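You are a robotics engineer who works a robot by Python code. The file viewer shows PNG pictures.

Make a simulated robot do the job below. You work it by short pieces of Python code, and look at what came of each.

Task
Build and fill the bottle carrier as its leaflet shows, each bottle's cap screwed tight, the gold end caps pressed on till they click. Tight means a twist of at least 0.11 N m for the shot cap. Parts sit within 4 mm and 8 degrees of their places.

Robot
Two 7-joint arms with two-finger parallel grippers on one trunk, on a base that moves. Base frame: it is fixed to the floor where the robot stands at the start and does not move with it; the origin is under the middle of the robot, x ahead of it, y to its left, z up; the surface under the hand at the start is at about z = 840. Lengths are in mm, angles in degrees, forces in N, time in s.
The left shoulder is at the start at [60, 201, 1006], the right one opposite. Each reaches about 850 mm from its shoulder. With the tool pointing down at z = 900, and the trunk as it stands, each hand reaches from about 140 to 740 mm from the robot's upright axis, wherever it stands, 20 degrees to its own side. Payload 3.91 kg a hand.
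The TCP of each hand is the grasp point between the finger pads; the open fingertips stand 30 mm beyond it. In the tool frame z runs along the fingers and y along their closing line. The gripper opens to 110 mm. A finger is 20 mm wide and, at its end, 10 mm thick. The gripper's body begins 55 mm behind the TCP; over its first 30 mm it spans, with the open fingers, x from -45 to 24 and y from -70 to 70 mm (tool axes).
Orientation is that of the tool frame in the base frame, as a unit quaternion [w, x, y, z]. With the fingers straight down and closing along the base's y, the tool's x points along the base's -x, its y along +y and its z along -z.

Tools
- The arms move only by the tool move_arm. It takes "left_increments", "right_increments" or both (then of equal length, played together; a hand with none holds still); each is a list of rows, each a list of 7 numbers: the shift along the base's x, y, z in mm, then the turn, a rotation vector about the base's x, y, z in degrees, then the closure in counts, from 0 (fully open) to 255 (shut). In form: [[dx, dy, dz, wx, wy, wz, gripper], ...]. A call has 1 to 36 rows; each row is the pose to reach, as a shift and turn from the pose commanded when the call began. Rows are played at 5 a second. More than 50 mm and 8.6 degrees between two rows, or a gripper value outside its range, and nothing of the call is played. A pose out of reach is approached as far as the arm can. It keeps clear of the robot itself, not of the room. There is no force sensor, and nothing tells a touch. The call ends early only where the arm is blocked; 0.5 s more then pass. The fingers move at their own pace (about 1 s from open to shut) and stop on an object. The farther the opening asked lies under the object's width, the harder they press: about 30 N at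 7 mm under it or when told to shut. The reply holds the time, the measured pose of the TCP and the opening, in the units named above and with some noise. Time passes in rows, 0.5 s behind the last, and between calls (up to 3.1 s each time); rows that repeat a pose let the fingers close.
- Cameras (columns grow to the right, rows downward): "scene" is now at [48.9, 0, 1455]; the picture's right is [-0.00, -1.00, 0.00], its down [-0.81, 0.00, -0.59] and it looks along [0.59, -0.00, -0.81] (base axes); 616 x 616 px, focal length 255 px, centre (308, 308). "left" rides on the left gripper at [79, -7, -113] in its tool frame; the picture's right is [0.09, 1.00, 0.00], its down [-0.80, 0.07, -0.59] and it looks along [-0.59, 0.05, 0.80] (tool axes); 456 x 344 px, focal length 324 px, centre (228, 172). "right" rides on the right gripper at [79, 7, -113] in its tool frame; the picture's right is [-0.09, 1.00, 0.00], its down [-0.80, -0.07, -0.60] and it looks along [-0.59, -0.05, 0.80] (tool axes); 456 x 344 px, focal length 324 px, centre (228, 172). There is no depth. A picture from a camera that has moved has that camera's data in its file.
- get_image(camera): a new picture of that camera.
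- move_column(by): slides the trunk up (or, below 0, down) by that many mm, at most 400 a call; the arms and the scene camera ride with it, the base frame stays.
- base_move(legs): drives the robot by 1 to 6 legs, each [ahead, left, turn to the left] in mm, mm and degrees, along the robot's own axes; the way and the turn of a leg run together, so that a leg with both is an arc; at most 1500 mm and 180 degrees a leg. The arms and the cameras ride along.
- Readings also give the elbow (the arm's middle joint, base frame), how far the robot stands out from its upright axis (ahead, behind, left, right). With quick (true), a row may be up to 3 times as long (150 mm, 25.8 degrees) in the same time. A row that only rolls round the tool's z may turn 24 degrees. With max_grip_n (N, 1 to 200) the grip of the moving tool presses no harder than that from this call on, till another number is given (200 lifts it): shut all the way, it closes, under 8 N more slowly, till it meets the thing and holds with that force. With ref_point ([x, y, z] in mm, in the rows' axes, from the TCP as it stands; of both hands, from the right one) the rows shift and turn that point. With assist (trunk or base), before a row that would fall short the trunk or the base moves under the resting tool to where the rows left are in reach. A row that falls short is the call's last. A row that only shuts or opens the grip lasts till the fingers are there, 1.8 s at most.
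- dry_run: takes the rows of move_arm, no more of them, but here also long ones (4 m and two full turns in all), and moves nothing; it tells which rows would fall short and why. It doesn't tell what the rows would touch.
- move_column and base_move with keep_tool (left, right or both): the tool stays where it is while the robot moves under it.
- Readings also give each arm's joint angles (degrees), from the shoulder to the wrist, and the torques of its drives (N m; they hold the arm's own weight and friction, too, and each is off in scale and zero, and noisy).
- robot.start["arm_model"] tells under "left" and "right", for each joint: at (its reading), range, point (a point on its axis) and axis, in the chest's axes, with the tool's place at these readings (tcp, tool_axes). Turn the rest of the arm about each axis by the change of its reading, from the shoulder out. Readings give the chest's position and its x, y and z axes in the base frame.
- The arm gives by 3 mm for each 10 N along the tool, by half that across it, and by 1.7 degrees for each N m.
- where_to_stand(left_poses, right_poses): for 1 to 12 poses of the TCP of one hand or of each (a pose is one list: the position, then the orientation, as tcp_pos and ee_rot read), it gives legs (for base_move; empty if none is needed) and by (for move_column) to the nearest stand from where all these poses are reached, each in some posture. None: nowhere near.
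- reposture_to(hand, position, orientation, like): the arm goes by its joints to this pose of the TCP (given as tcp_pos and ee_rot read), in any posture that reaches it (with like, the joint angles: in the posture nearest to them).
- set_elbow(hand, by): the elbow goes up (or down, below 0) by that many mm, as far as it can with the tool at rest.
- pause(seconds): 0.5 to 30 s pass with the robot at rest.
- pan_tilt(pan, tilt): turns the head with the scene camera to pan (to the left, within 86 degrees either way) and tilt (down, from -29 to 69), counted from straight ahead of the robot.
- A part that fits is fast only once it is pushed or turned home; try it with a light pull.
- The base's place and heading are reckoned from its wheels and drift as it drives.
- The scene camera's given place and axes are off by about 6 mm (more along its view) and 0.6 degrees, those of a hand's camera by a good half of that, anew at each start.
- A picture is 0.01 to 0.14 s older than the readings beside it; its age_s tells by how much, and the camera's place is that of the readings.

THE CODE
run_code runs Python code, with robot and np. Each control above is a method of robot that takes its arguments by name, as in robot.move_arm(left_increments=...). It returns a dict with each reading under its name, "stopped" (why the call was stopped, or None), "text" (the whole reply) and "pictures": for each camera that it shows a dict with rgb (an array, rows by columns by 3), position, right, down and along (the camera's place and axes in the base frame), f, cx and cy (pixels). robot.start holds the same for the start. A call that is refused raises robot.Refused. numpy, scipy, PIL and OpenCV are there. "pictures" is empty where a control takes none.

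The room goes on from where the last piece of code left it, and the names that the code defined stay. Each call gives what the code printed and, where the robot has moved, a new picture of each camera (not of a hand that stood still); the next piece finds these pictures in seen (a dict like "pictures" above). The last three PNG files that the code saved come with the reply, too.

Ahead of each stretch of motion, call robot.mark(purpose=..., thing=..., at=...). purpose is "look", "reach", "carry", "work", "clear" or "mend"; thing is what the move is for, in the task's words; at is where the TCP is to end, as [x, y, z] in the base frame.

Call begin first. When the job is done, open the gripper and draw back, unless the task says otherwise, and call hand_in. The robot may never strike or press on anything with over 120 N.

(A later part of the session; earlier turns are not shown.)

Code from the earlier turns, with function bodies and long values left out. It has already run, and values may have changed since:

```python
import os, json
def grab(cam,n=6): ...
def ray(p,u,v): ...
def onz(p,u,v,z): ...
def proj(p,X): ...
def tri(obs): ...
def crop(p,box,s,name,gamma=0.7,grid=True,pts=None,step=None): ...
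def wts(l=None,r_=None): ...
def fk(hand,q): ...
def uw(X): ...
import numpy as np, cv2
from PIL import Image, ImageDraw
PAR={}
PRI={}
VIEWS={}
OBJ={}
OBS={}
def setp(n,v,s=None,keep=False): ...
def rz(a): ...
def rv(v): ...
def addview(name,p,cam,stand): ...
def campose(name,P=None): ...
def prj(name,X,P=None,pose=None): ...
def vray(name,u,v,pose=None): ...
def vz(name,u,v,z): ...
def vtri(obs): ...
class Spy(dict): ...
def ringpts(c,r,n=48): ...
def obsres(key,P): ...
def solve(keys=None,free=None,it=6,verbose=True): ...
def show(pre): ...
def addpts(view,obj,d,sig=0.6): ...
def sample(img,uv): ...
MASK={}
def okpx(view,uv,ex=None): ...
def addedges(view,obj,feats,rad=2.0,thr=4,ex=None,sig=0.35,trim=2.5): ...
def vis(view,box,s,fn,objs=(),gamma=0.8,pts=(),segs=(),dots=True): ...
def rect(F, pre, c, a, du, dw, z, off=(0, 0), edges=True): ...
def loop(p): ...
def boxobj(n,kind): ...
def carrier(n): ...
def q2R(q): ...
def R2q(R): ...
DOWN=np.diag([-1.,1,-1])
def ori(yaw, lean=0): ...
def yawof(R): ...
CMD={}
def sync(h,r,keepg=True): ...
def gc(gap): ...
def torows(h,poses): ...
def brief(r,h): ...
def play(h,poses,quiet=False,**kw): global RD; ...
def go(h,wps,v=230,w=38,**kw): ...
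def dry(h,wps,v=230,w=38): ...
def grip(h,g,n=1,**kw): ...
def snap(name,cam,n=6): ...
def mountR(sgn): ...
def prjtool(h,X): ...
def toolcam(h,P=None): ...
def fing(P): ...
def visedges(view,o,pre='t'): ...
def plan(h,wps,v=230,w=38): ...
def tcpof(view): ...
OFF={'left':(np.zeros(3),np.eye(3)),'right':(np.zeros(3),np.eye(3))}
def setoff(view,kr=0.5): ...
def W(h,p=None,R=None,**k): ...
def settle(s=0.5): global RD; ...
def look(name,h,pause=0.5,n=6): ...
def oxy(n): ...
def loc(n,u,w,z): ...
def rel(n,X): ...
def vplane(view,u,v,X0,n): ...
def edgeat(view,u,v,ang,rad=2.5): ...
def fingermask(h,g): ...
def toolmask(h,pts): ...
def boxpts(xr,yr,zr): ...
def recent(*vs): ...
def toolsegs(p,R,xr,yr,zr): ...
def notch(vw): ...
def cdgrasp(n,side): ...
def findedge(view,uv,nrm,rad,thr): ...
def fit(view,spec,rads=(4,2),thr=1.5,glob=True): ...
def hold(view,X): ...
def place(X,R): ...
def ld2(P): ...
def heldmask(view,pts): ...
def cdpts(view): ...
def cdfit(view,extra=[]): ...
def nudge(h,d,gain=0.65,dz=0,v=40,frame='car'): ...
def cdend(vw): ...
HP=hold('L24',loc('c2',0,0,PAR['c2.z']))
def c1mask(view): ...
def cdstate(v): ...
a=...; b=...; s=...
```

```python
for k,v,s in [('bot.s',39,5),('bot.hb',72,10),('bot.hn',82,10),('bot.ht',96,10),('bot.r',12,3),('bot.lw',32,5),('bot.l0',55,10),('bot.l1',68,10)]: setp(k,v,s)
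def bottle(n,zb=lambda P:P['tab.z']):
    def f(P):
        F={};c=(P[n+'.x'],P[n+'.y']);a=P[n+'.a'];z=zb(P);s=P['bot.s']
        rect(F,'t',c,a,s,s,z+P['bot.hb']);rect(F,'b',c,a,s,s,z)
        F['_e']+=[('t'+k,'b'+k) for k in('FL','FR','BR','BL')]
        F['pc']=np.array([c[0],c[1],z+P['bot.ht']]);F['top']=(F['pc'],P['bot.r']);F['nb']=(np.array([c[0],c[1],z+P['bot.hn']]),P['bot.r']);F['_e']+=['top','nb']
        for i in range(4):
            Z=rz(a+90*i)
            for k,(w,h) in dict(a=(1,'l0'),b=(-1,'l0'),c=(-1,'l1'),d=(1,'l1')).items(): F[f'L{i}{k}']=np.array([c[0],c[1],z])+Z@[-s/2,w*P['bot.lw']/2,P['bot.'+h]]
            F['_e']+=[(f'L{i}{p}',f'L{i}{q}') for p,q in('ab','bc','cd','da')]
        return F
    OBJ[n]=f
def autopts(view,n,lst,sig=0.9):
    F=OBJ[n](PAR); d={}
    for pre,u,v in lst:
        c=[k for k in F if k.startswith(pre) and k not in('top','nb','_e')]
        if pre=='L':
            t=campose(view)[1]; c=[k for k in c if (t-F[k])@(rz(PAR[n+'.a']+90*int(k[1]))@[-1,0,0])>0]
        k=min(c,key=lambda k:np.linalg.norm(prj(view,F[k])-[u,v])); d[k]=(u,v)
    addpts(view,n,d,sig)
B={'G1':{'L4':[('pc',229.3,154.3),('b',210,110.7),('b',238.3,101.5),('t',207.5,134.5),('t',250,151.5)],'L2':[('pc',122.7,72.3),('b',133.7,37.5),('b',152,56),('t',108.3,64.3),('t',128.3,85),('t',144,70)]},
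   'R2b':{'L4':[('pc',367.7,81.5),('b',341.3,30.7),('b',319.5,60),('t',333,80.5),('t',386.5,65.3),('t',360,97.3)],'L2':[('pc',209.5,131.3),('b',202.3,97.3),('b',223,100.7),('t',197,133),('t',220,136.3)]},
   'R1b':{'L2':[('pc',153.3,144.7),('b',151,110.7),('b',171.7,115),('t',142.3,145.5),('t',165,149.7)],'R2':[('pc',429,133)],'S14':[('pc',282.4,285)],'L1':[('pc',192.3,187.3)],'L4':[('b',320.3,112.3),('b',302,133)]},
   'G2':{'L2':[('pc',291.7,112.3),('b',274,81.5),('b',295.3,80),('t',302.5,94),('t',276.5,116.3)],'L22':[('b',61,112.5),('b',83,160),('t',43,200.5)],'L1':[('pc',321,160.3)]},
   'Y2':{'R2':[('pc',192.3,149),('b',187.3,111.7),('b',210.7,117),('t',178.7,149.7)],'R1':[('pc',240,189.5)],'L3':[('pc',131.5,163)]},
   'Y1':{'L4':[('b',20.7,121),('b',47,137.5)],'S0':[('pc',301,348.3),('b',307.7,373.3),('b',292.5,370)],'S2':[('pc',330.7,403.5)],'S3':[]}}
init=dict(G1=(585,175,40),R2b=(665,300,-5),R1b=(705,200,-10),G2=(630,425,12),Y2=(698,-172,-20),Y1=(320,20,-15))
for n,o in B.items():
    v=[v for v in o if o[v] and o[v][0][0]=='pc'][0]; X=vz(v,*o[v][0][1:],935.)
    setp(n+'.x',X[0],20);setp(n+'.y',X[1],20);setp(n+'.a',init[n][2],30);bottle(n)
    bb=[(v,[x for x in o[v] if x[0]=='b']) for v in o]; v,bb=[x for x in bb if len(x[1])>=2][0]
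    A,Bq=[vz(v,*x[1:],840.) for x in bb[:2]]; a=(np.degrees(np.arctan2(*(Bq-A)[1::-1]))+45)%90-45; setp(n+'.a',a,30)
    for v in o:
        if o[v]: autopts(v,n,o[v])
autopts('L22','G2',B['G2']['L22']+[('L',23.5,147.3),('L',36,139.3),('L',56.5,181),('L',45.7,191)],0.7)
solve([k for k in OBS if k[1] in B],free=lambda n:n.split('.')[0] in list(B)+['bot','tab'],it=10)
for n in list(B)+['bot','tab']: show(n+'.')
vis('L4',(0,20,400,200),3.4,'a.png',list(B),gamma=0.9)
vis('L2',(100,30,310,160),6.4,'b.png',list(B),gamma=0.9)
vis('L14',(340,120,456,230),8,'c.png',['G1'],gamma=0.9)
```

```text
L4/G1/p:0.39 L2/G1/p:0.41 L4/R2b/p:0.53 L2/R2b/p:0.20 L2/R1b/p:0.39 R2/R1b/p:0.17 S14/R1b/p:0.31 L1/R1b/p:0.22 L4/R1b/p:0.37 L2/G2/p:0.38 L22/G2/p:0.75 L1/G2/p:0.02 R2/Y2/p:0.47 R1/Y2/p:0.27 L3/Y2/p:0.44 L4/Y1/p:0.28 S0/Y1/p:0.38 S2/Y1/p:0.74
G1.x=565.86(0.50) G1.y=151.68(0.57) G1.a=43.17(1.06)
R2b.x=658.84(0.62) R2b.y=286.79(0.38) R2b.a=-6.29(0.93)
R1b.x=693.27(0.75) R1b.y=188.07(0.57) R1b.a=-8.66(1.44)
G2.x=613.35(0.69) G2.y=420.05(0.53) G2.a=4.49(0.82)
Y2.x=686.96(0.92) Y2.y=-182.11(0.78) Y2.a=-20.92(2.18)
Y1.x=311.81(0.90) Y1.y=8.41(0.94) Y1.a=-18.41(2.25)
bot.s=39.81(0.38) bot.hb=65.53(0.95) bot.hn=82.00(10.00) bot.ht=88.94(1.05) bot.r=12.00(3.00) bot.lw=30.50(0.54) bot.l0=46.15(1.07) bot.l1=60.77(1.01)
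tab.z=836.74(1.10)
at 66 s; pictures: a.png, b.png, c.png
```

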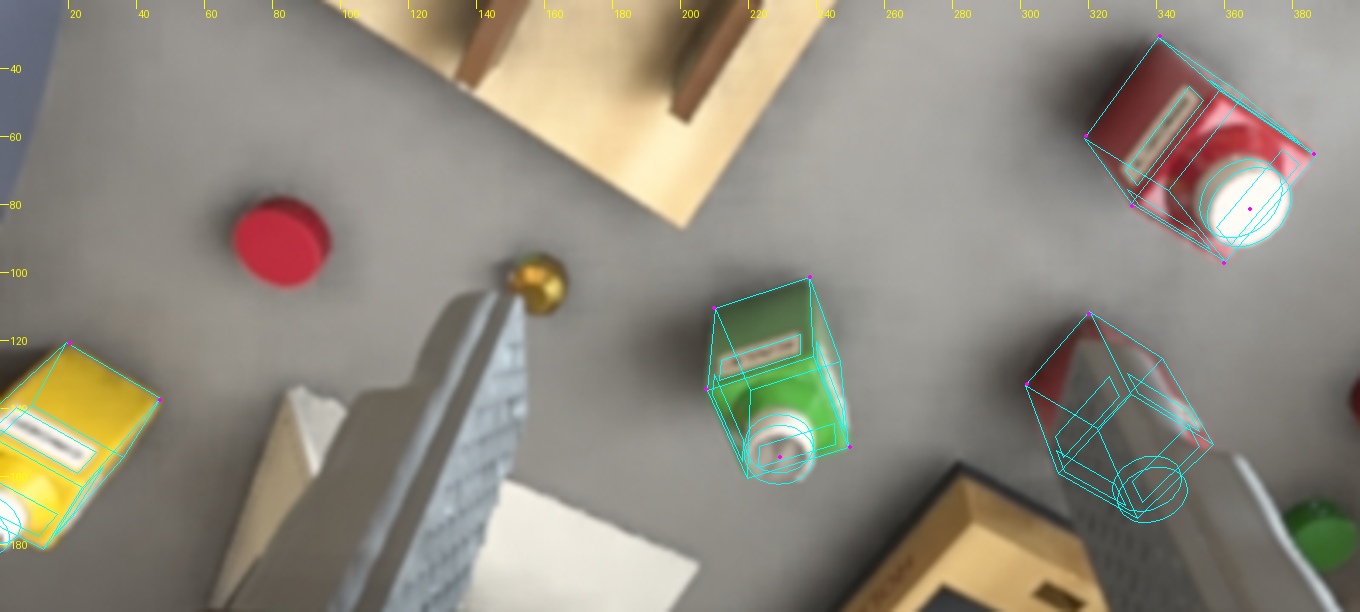

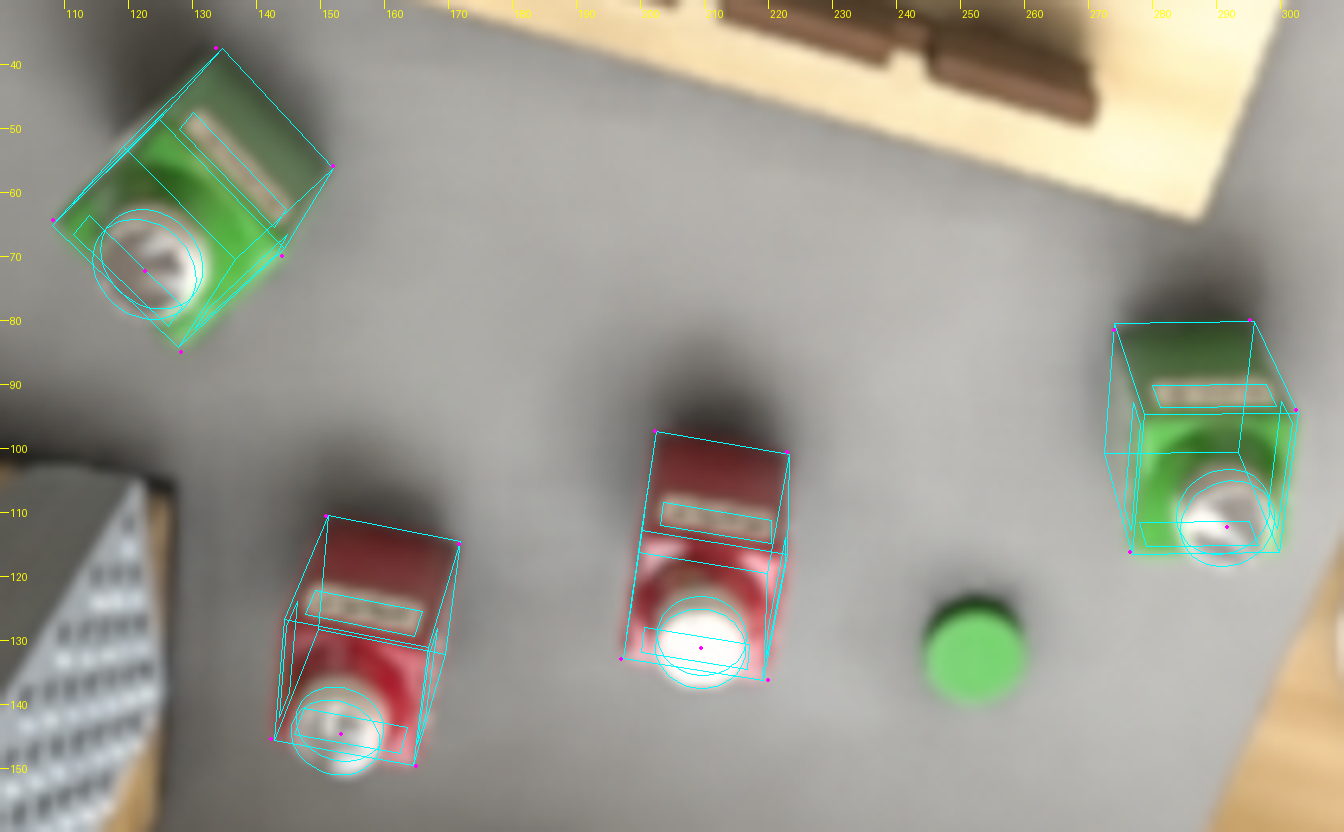

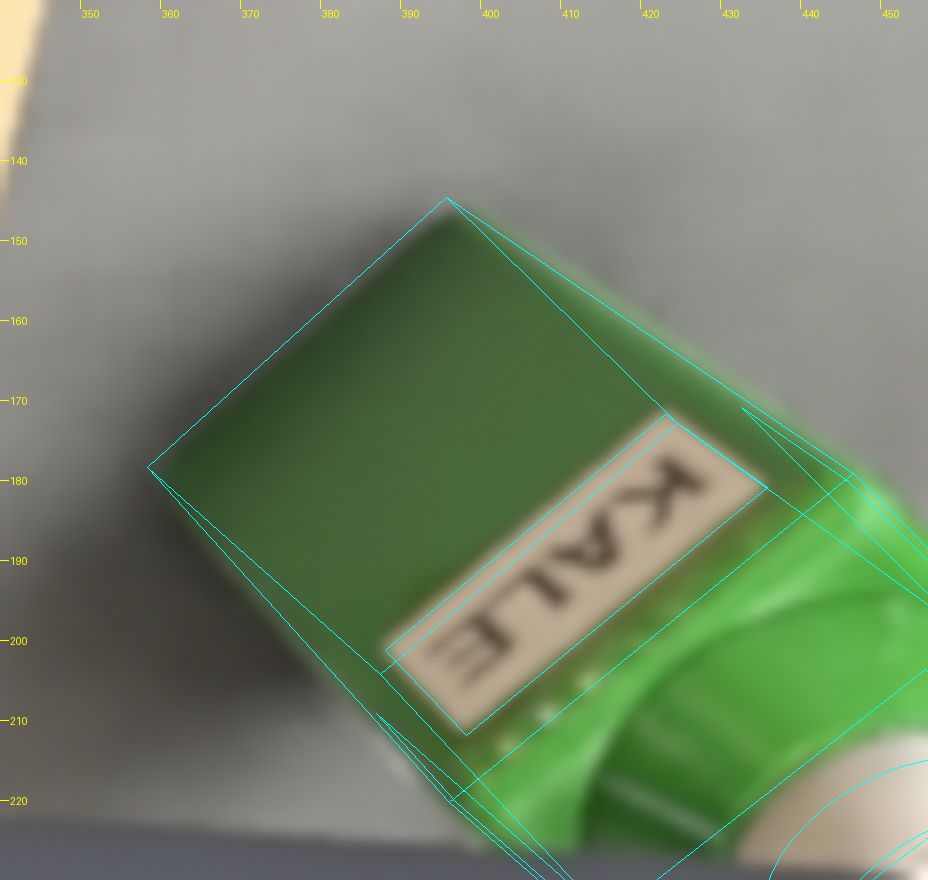

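```python
PAR['bot.hn']=76;PRI['bot.hn']=(76,5)
def bottop(n): return OBJ[n](PAR)['pc']
tg=bottop('R1b')+[0,0,19]; Rg=ori(PAR['R1b.a'])
OFF['left']=(np.array([2.0,0.2,-0.2]),rv([0,0,0.15]))
p0=CMD['left']['p'].copy()
robot.mark(purpose="clear",thing="cross divider",at=(p0+[0,0,70]).tolist())
play('left',[(p0+[0,0,3],CMD['left']['R'],gc(32))]*2)
robot.mark(purpose="reach",thing="red bottle",at=tg.tolist())
go('left',[dict(p=p0+[-3,0,55],v=150),dict(p=p0+[-15,30,95],g=gc(50)),W('left',tg+[0,0,55],Rg),W('left',tg+[0,0,35],v=100)])
look('L30','left')
vis('L30',(110,0,370,220),5,'a.png',['R1b'],gamma=0.9)
vis('L30',(110,0,370,220),5,'b.png',gamma=0.9)
```

```text
t=66.6 left p=[737.0, 36.1, 907.5] err=[-2.9, 0.2, 0.3] rerr=[0.2, -0.0, -0.2] gap=32.3 elbow=[517.9, 82.7, 1271.7]
   q=[-4.3, 64.7, -35.8, 58.3, 15.1, 70.5, 2.9] tq=[-5.67, -23.94, -0.99, -6.6, -0.03, 0.28, -0.02] stopped=None
t=68.8 left p=[693.7, 188.5, 979.7] err=[-1.6, 0.2, 0.2] rerr=[0.1, 0.2, -0.2] gap=50.4 elbow=[455.7, 174.4, 1387.7]
   q=[-5.9, 37.7, -43.5, 91.6, 9.6, 49.4, -12.3] tq=[-4.41, -16.35, -0.81, -6.11, -0.05, 0.08, 0.02] stopped=None
at 69 s; pictures: scene, left, a.png, b.png
```

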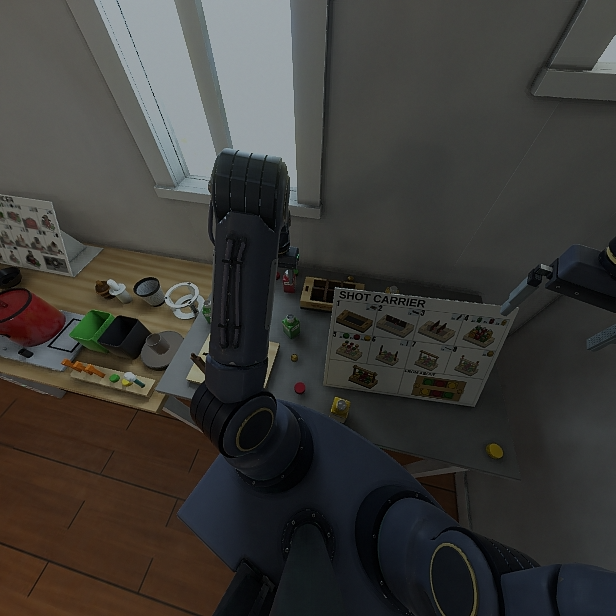

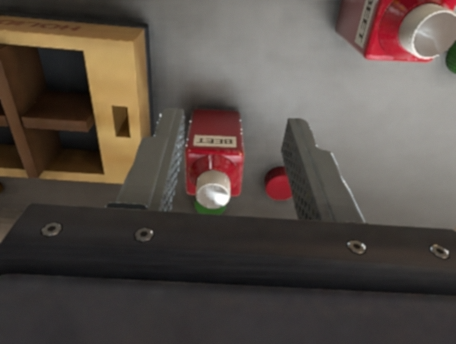

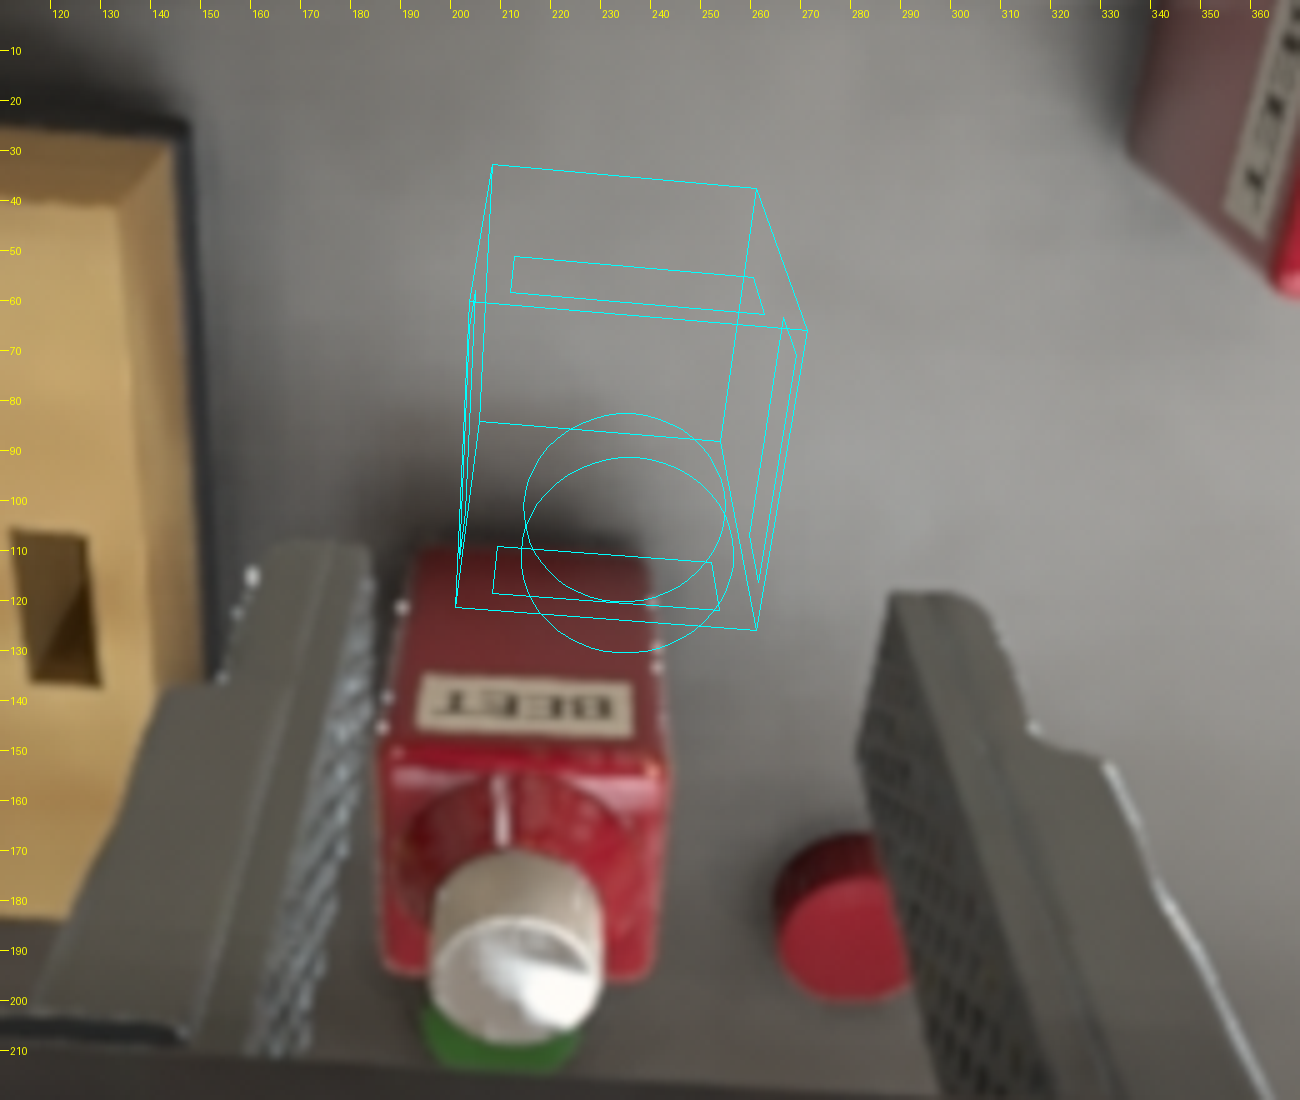

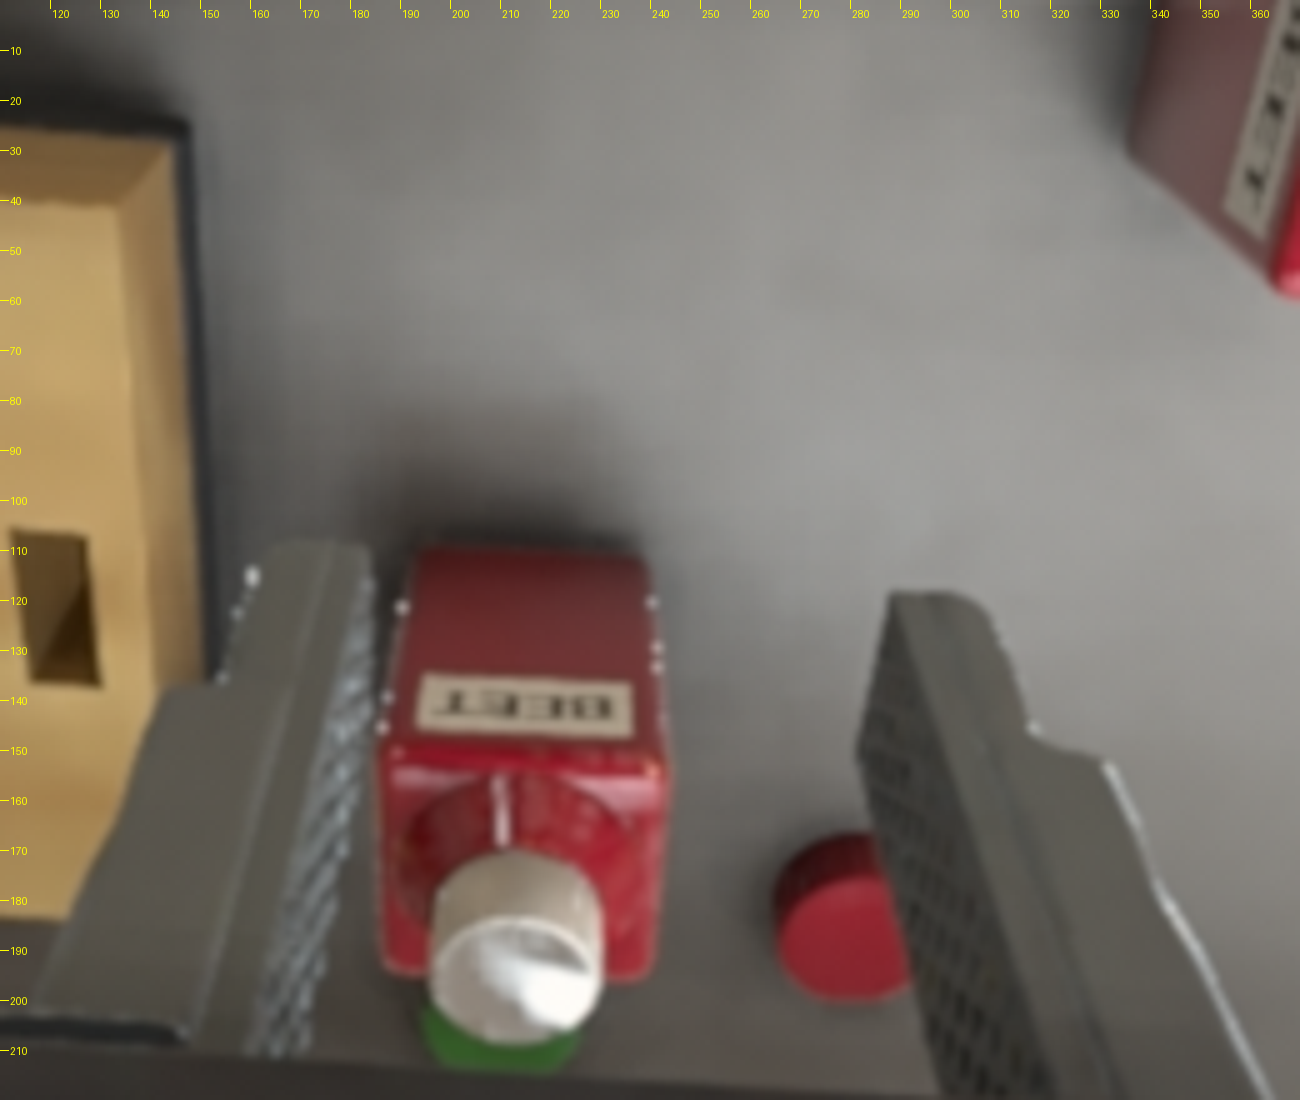

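```python
snap('S30','scene',8)
ims=[vis(v,(300,0,456,120),4,'t.png',['R1b','car'],dots=False) for v in('L25','L27','L29')]
o=Image.new('RGB',(624*2,480*2));
for i,im in enumerate(ims): o.paste(im,((i%2)*624,(i//2)*480))
o.paste(vis('L30',(0,0,456,230),1.36,'t.png',['R1b','R2b','car'],dots=False),(624,480)); o.save('a.png')
ims=[vis(v,(240,250,340,340),6,'t.png',['R1b','R2b','G1'],gamma=0.6,dots=False) for v in('S22','S30')]
o=Image.new('RGB',(1200,540))
for i,im in enumerate(ims): o.paste(im,(i*600,0))
o.save('b.png'); os.remove('t.png')
print(vz('L30',213,196,926.),vz('L30',215,109.5,838.))
```

```text
[754.09 169.89 926.  ] [732.18 170.99 838.  ]
at 69 s; pictures: a.png, b.png
```

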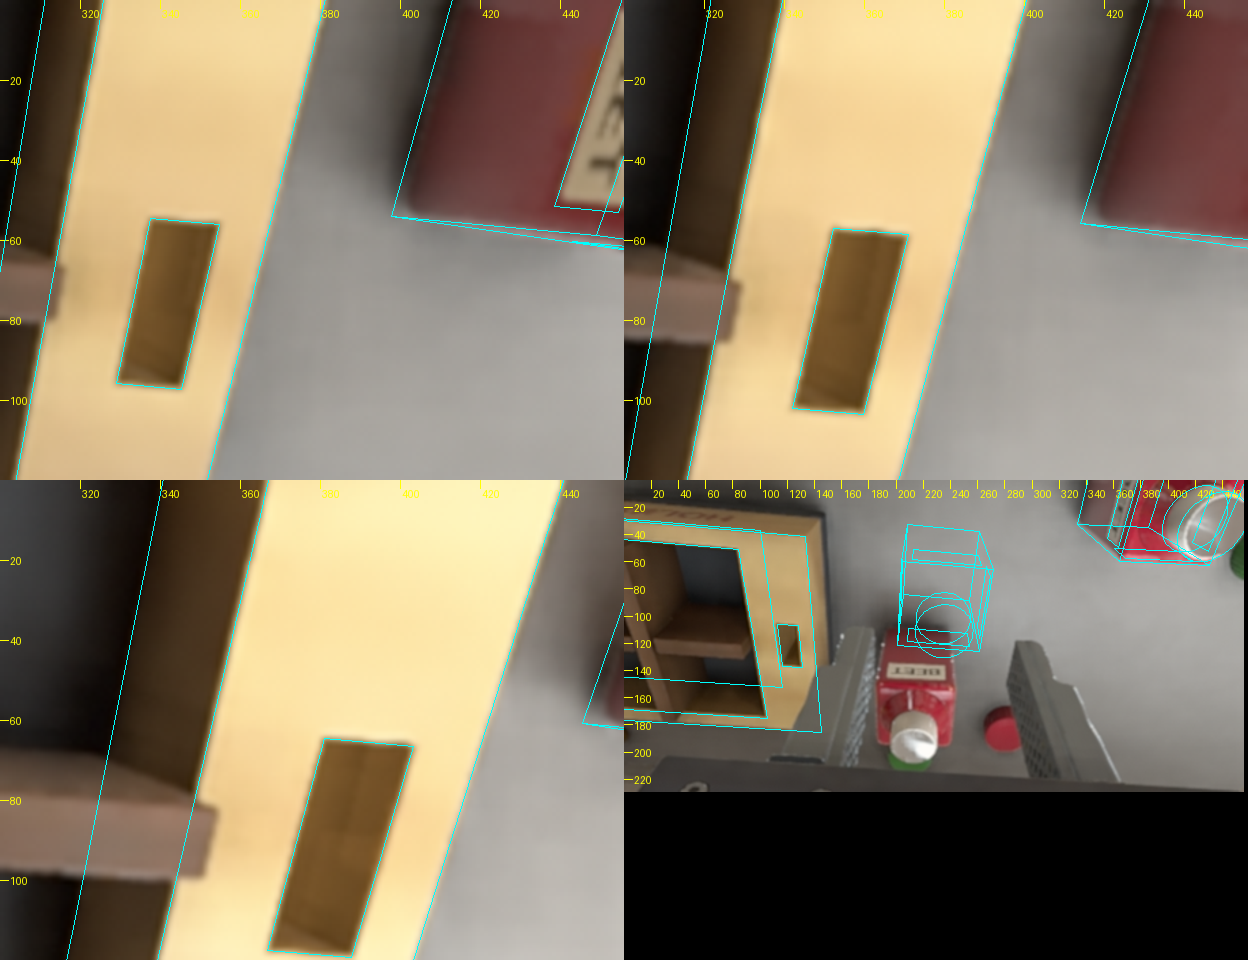

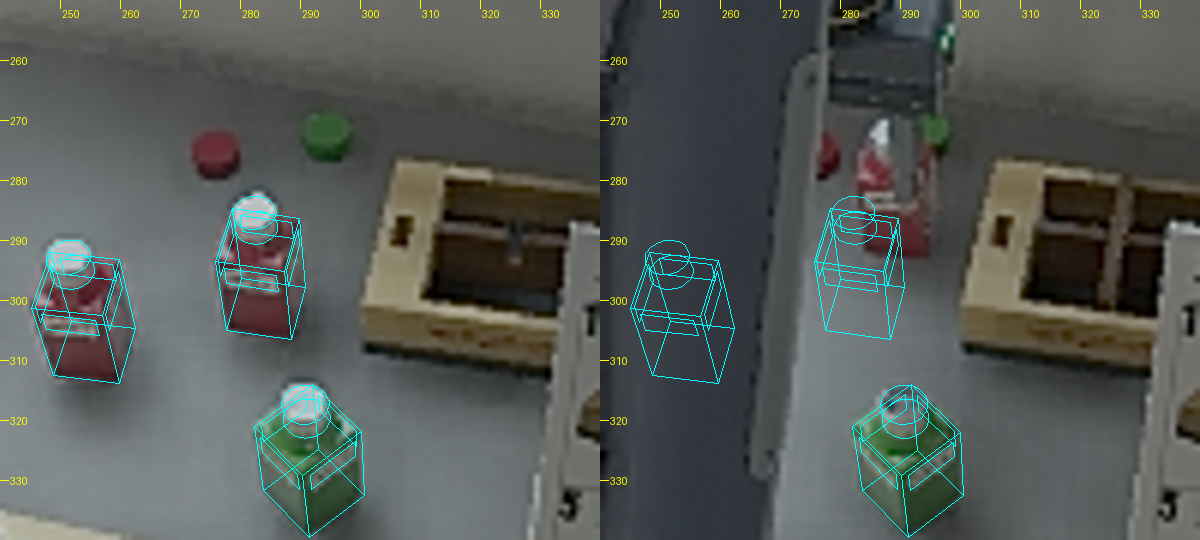

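```python
def forget(n):
    for k in [k for k in OBS if k[1]==n]: del OBS[k]
def botfeats(view,n,neck=True):
    F=OBJ[n](PAR); t=campose(view)[1]; ft=[]
    for i in range(4):
        nr=rz(PAR[n+'.a']+90*i)@[-1,0,0]; d=t-F[f'L{i}a']; c=d@nr/np.linalg.norm(d)
        if c>0.2: ft+=[(f'L{i}{p}',f'L{i}{q}') for p,q in('ab','bc','cd','da')]
    if neck: ft+=[['top',-100,100],['nb',120,240]]
    return ft
def botfit(view,n,rads=(4,2),shape=False,extra={},neck=True):
    for rad in rads:
        addedges(view,n,botfeats(view,n,neck),rad=rad,thr=2,trim=1.8)
        for o,ft in extra.items(): addedges(view,o,ft,rad=rad,thr=1.5)
        solve([k for k in OBS if k[0]==view or k[1]==n or (shape and k[1] in B)],free=lambda m:m.startswith(f'v.{view}.') or m.startswith(n+'.') or (shape and m.split('.')[0] in list(B)+['bot','tab']),it=5,verbose=False)
    r=obsres((view,n,'e'),PAR); print(view,n,len(r),np.median(np.abs(r)).round(2),oxy(n),round(PAR[n+'.a'],2))
look('L31','left')
print('picture change',np.abs(VIEWS['L31']['img']-VIEWS['L30']['img'])[100:210,180:250].mean())
forget('R1b'); setp('R1b.x',754,10);setp('R1b.y',170,10);setp('R1b.a',-11,10)
autopts('L31','R1b',[('pc',213,196),('L',194.5,134.5),('L',236.5,136.5),('L',236.5,147.5),('L',193,145.3)])
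solve([('L31','R1b','p')],free=lambda m:m.startswith('R1b.'),verbose=False)
botfit('L31','R1b',shape=True,extra=dict(car=[('oFL','oBL'),('iFL','iBL'),('oFL','oFR'),('oBL','oBR')]+loop('l')))
show('bot');show('tab')
vis('L31',(110,60,330,220),6,'a.png',['R1b','car'],gamma=0.9)
```

```text
picture change 2.1033044
L31 R1b 61 0.13 [753.28 170.62] -6.5
bot.s=39.88(0.40) bot.hb=65.43(0.97) bot.hn=76.94(1.03) bot.ht=90.12(0.94) bot.r=11.63(0.23) bot.lw=31.16(0.30) bot.l0=44.33(0.92) bot.l1=59.74(0.89)
tab.z=836.94(1.24)
at 70 s; pictures: scene, a.png
```

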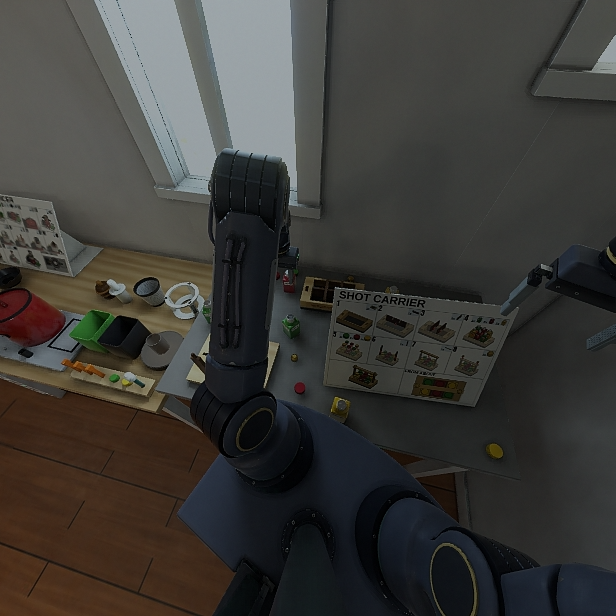

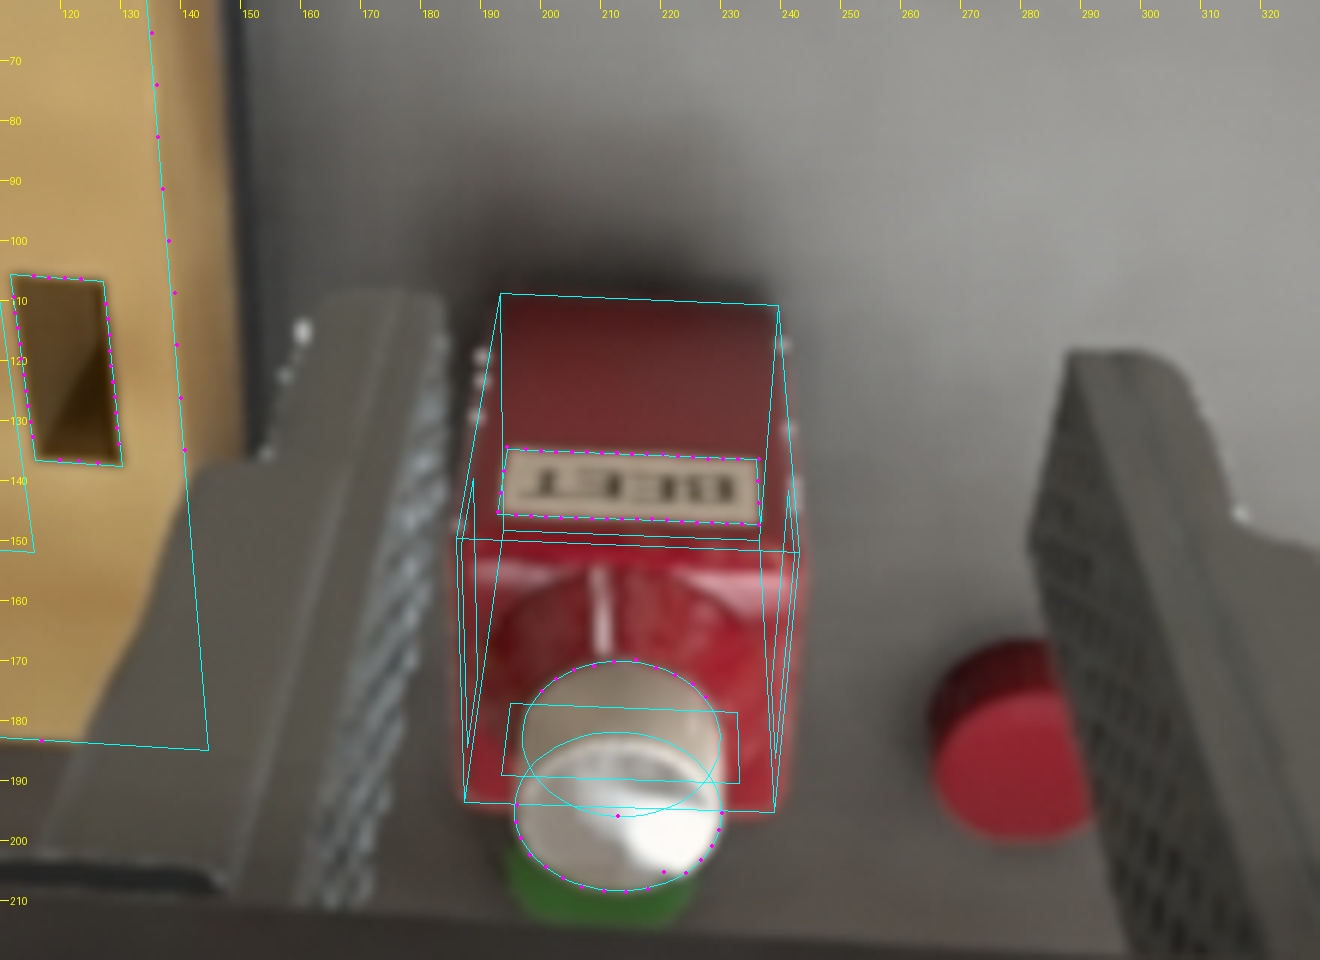

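```python
setoff('L31')
tg=bottop('R1b')+[0,0,19]; Rg=ori(PAR['R1b.a'])
robot.mark(purpose="reach",thing="red bottle",at=tg.tolist())
go('left',[W('left',tg+[0,0,35],Rg,v=150),W('left',tg+[0,0,17],v=60)])
look('L32','left')
CARL=[('oFL','oBL'),('iFL','iBL'),('oFL','oFR'),('oBL','oBR')]+loop('l')
botfit('L32','R1b',shape=True,extra=dict(car=CARL)); setoff('L32'); show('bot');show('tab')
print('tcp-neck',tcpof('L32')[0]-bottop('R1b'))
vis('L32',(130,20,330,220),6,'a.png',['R1b','car'],gamma=0.9)
```

```text
L31 tcp [692.8 187.4 979.2] yaw -8.76 cmd-act [2.44 0.92 0.32] [-0.21 -0.15  0.25]
t=71.6 left p=[754.9, 173.7, 963.6] err=[-0.8, 2.2, 0.2] rerr=[-0.0, 0.1, 0.1] gap=50.4 elbow=[496.2, 162.1, 1345.8]
   q=[0.4, 46.9, -40.2, 75.7, 13.0, 55.5, -10.0] tq=[-5.11, -20.74, -1.06, -6.45, -0.03, 0.07, -0.02] stopped=None
L32 R1b 61 0.29 [752.18 170.72] -6.59
L32 tcp [754.7 173.  963.3] yaw -6.38 cmd-act [ 0.97 -1.43  0.09] [ 0.09 -0.11  0.08]
bot.s=40.71(0.38) bot.hb=63.98(1.08) bot.hn=75.96(1.04) bot.ht=89.74(0.99) bot.r=11.28(0.14) bot.lw=30.68(0.19) bot.l0=44.57(0.92) bot.l1=59.97(0.91)
tab.z=839.09(0.98)
tcp-neck [ 2.56  2.25 34.46]
at 72 s; pictures: scene, left, a.png
```

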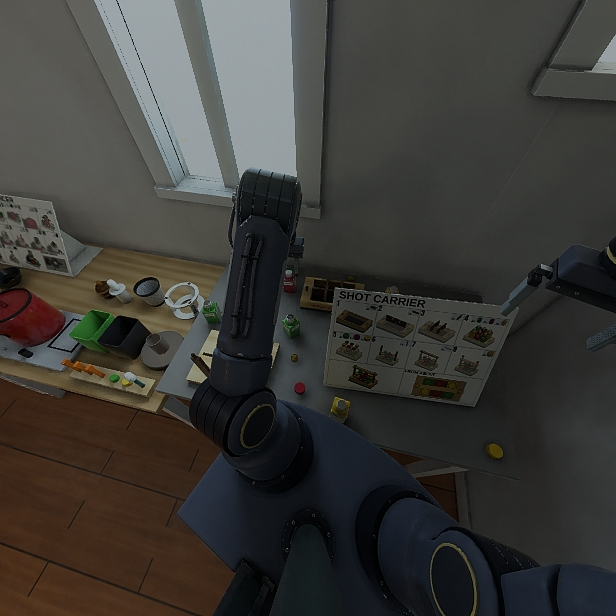

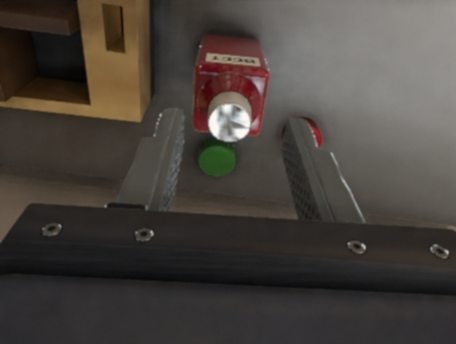

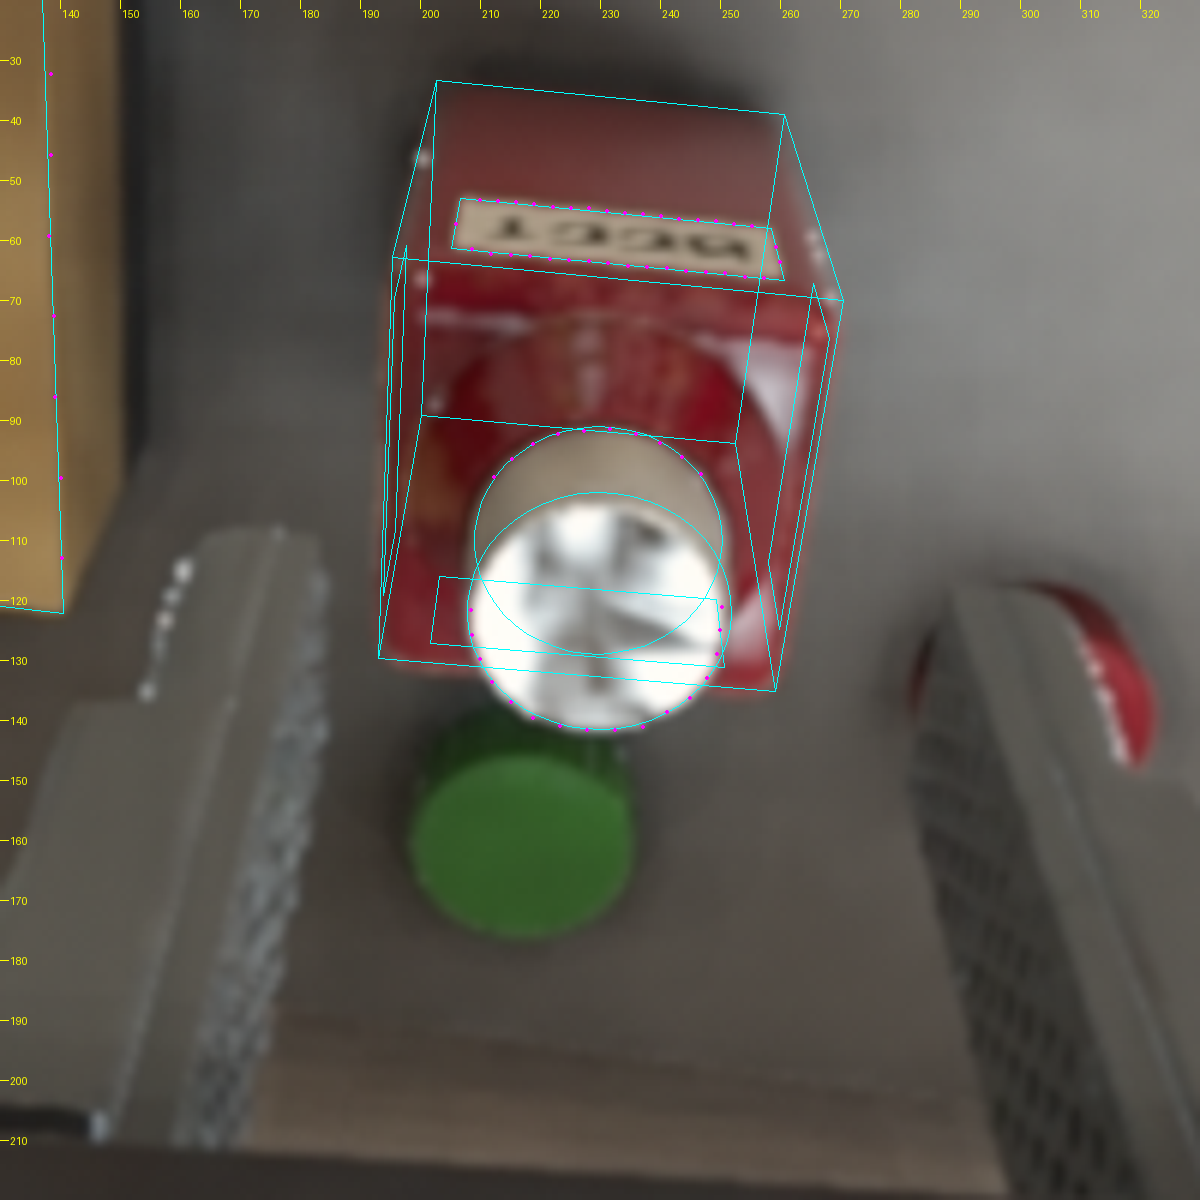

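```python
OFF['left']=(np.array([1.5,-0.5,0.0]),OFF['left'][1])
tg=bottop('R1b')+[0,0,19]
go('left',[W('left',tg,v=50)])
grip('left',255)
look('L33','left',pause=0)
def neckx(view):
    # neck centre in the tool frame from the top rim's far edge and the label
    p,R=tcpof(view); return p,R
setp('H.x',0,5);setp('H.y',0,1);setp('H.a',0,10);setp('H.z',19,1.5);setp('H.t',0,0.7)
def heldbot(P):
    F={}; s=P['bot.s']; Z=DOWN@rv([0,P['H.t'],0])@rz(P['H.a']); o=np.array([P['H.x'],P['H.y'],P['H.z']]); ht=P['bot.ht']
    T=lambda x,y,h:o+Z@[x,y,h-ht]
    for k,(w,h) in dict(a=(1,'l0'),b=(-1,'l0'),c=(-1,'l1'),d=(1,'l1')).items(): F[k]=T(-s/2,w*P['bot.lw']/2,P['bot.'+h])
    F['_e']=[('a','b'),('b','c'),('c','d'),('d','a')]
    F['top']=(o,P['bot.r']);F['nb']=(T(0,0,P['bot.hn']),P['bot.r']);F['_e']+=['top','nb'];F['bottom']=T(0,0,0)
    return F
OBJ['H']=heldbot
def toolview(view):
    h=VIEWS[view]['cam'];n='T'+view; T='TL' if h=='left' else 'TR'; V=dict(VIEWS[T]); V['img']=VIEWS[view]['img']; V.pop('spl',None); VIEWS[n]=V
    for i in range(6): setp(f'v.{n}.{i}',PAR[f'v.{T}.{i}'],1e-7)
    MASK[n]=MASK.get(view,[]); return n
def inhand(view,z0=19):
    n=toolview(view); PRI['H.z']=(z0,1.0)
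    for k,v in dict(x=0,y=0,a=0,z=z0,t=0).items(): PAR['H.'+k]=v
    for rad in(5,2):
        addedges(n,'H',[('a','b'),('b','c'),('c','d'),('d','a'),['top',-45,45],['nb',135,225]],rad=rad,thr=2,trim=1.8)
        solve([(n,'H','e')],free=lambda m:m.startswith('H.'),it=5,verbose=False)
    r=obsres((n,'H','e'),PAR); print('in hand',len(r),np.median(np.abs(r)).round(2),{k:round(PAR['H.'+k],2) for k in 'xyzat'},'bottom',OBJ['H'](PAR)['bottom'])
    im=vis(n,(150,20,320,200),5,'h.png',['H'],gamma=0.9); del OBS[(n,'H','e')]
    return OBJ['H'](PAR)['bottom']
HB=inhand('L33',tcpof('L33')[0][2]-bottop('R1b')[2])
print(tcpof('L33')[0]-bottop('R1b'))
```

```text
t=73.2 left p=[752.8, 172.9, 949.6] err=[-0.9, 2.7, 1.8] rerr=[-0.0, 0.1, 0.1] gap=50.4 elbow=[502.1, 157.2, 1341.4]
   q=[1.0, 48.0, -39.5, 76.6, 13.4, 53.4, -10.2] tq=[-5.43, -20.26, -1.05, -6.57, -0.05, 0.09, 0.03] stopped=None
t=74.2 left p=[753.5, 171.1, 949.8] err=[-0.2, 0.9, 2.0] rerr=[-0.0, 0.2, 0.1] gap=22.1 elbow=[500.3, 157.2, 1341.3]
   q=[0.9, 48.1, -39.6, 76.4, 13.4, 53.6, -10.0] tq=[-4.98, -18.81, -1.08, -6.01, -0.05, 0.08, 0.01] stopped=None
in hand 49 0.17 {'x': np.float64(-0.13), 'y': np.float64(0.09), 'z': np.float64(20.06), 'a': np.float64(-0.31), 't': np.float64(0.11)} bottom [  0.04   0.09 109.8 ]
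[ 0.27 -0.5  19.77]
at 74 s; pictures: scene, left, h.png
```

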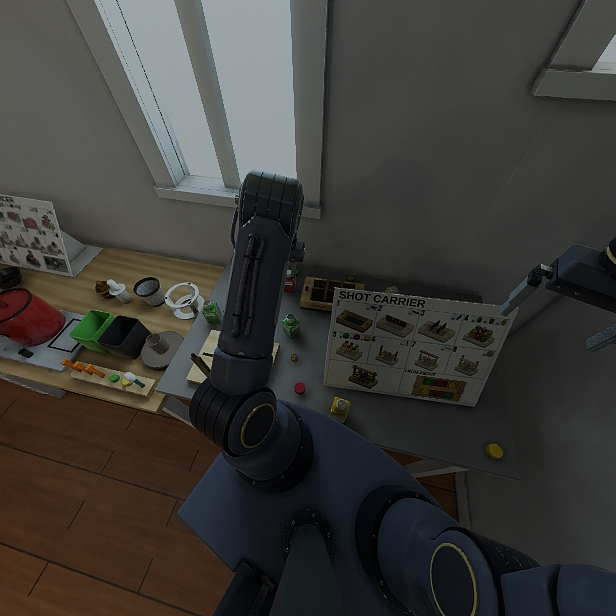

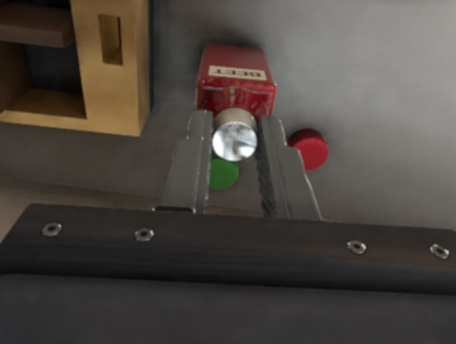

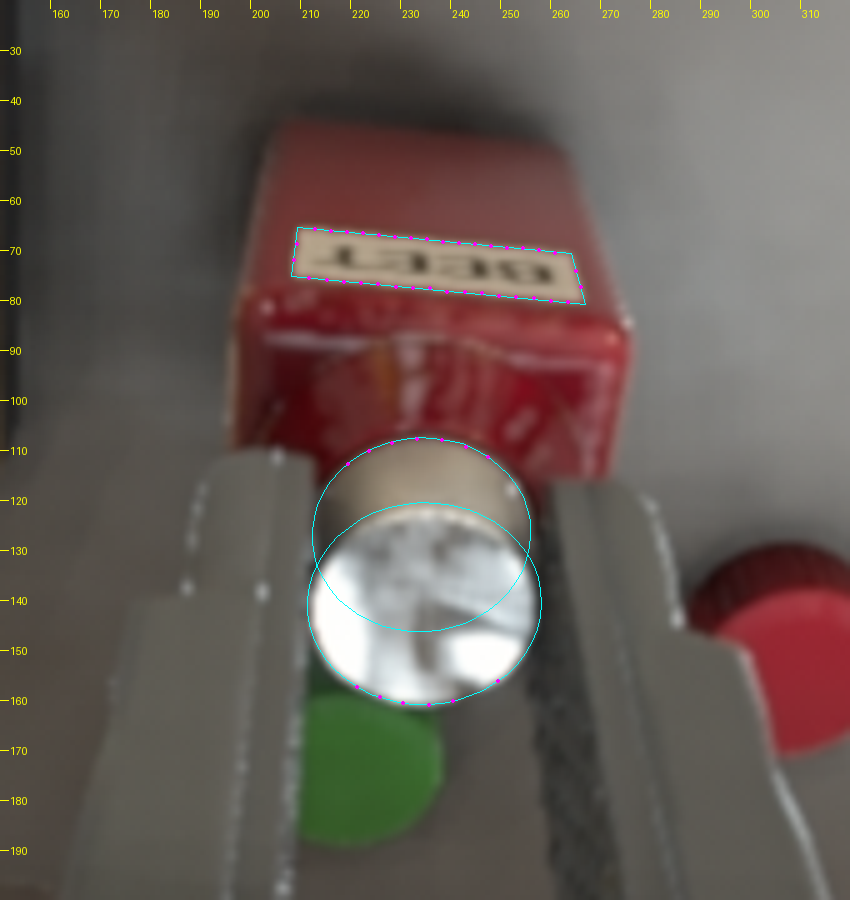

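```python
def xdiv(n):
    def f(P):
        F={}; rect(F,'t',(P[n+'.x'],P[n+'.y']),P[n+'.a'],P['cd.dw'],P['cd.du'],P['ld2.z']-0.4); return F
    OBJ[n]=f
for n,w in(('x1',-27.4),('x2',25.0)):
    X=loc('car',-0.7,w,0); setp(n+'.x',X[0],1);setp(n+'.y',X[1],1);setp(n+'.a',PAR['car.a'],0.7); xdiv(n)
def cell(row,col):
    # row +1 back / -1 front ; col +1 left, 0, -1 right ; returns u,w in the carrier
    ul=rel('car',loc('ld2',0,col*52,0))[0]; u=(ul+row*3.7+row*PAR['car.u']/2)/2
    w1=rel('car',loc('x1',u,0,0))[1]; w2=rel('car',loc('x2',u,0,0))[1]; e=PAR['car.w']/2
    return u,{1:(w2+3.65+e)/2,0:(w1+w2)/2,-1:(w1-3.65-e)/2}[col]
def cellpose(row,col,zb):
    R=ori(PAR['car.a']-PAR['H.a']); return loc('car',*cell(row,col),zb)-R@HB,R
OFF['left']=(np.array([2.0,0.0,0.0]),OFF['left'][1])
tp,Rp=cellpose(1,0,903); p0=CMD['left']['p'].copy()
robot.mark(purpose="carry",thing="red bottle",at=cellpose(1,0,852)[0].tolist())
go('left',[dict(p=p0+[0,0,60],v=150),dict(p=p0+[-5,-25,85]),W('left',tp+[0,0,20],Rp,v=180),W('left',tp,v=50)])
look('L34','left')
HB=inhand('L34',20)
vis('L34',(0,0,456,230),3,'a.png',['car','ld2','x1','x2'])
```

```text
t=76.9 left p=[728.3, 10.2, 1012.7] err=[-0.8, 0.2, -0.1] rerr=[0.2, -0.0, 0.3] gap=22.1 elbow=[454.4, 83.0, 1358.4]
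   q=[-18.2, 51.1, -41.8, 70.2, 12.7, 63.4, 7.4] tq=[-5.37, -21.56, -1.13, -8.0, -0.06, 0.12, -0.02] stopped=None
in hand 50 0.23 {'x': np.float64(-0.24), 'y': np.float64(0.22), 'z': np.float64(20.41), 'a': np.float64(-0.09), 't': np.float64(0.2)} bottom [  0.07   0.22 110.15]
at 77 s; pictures: scene, left, h.png, a.png
```

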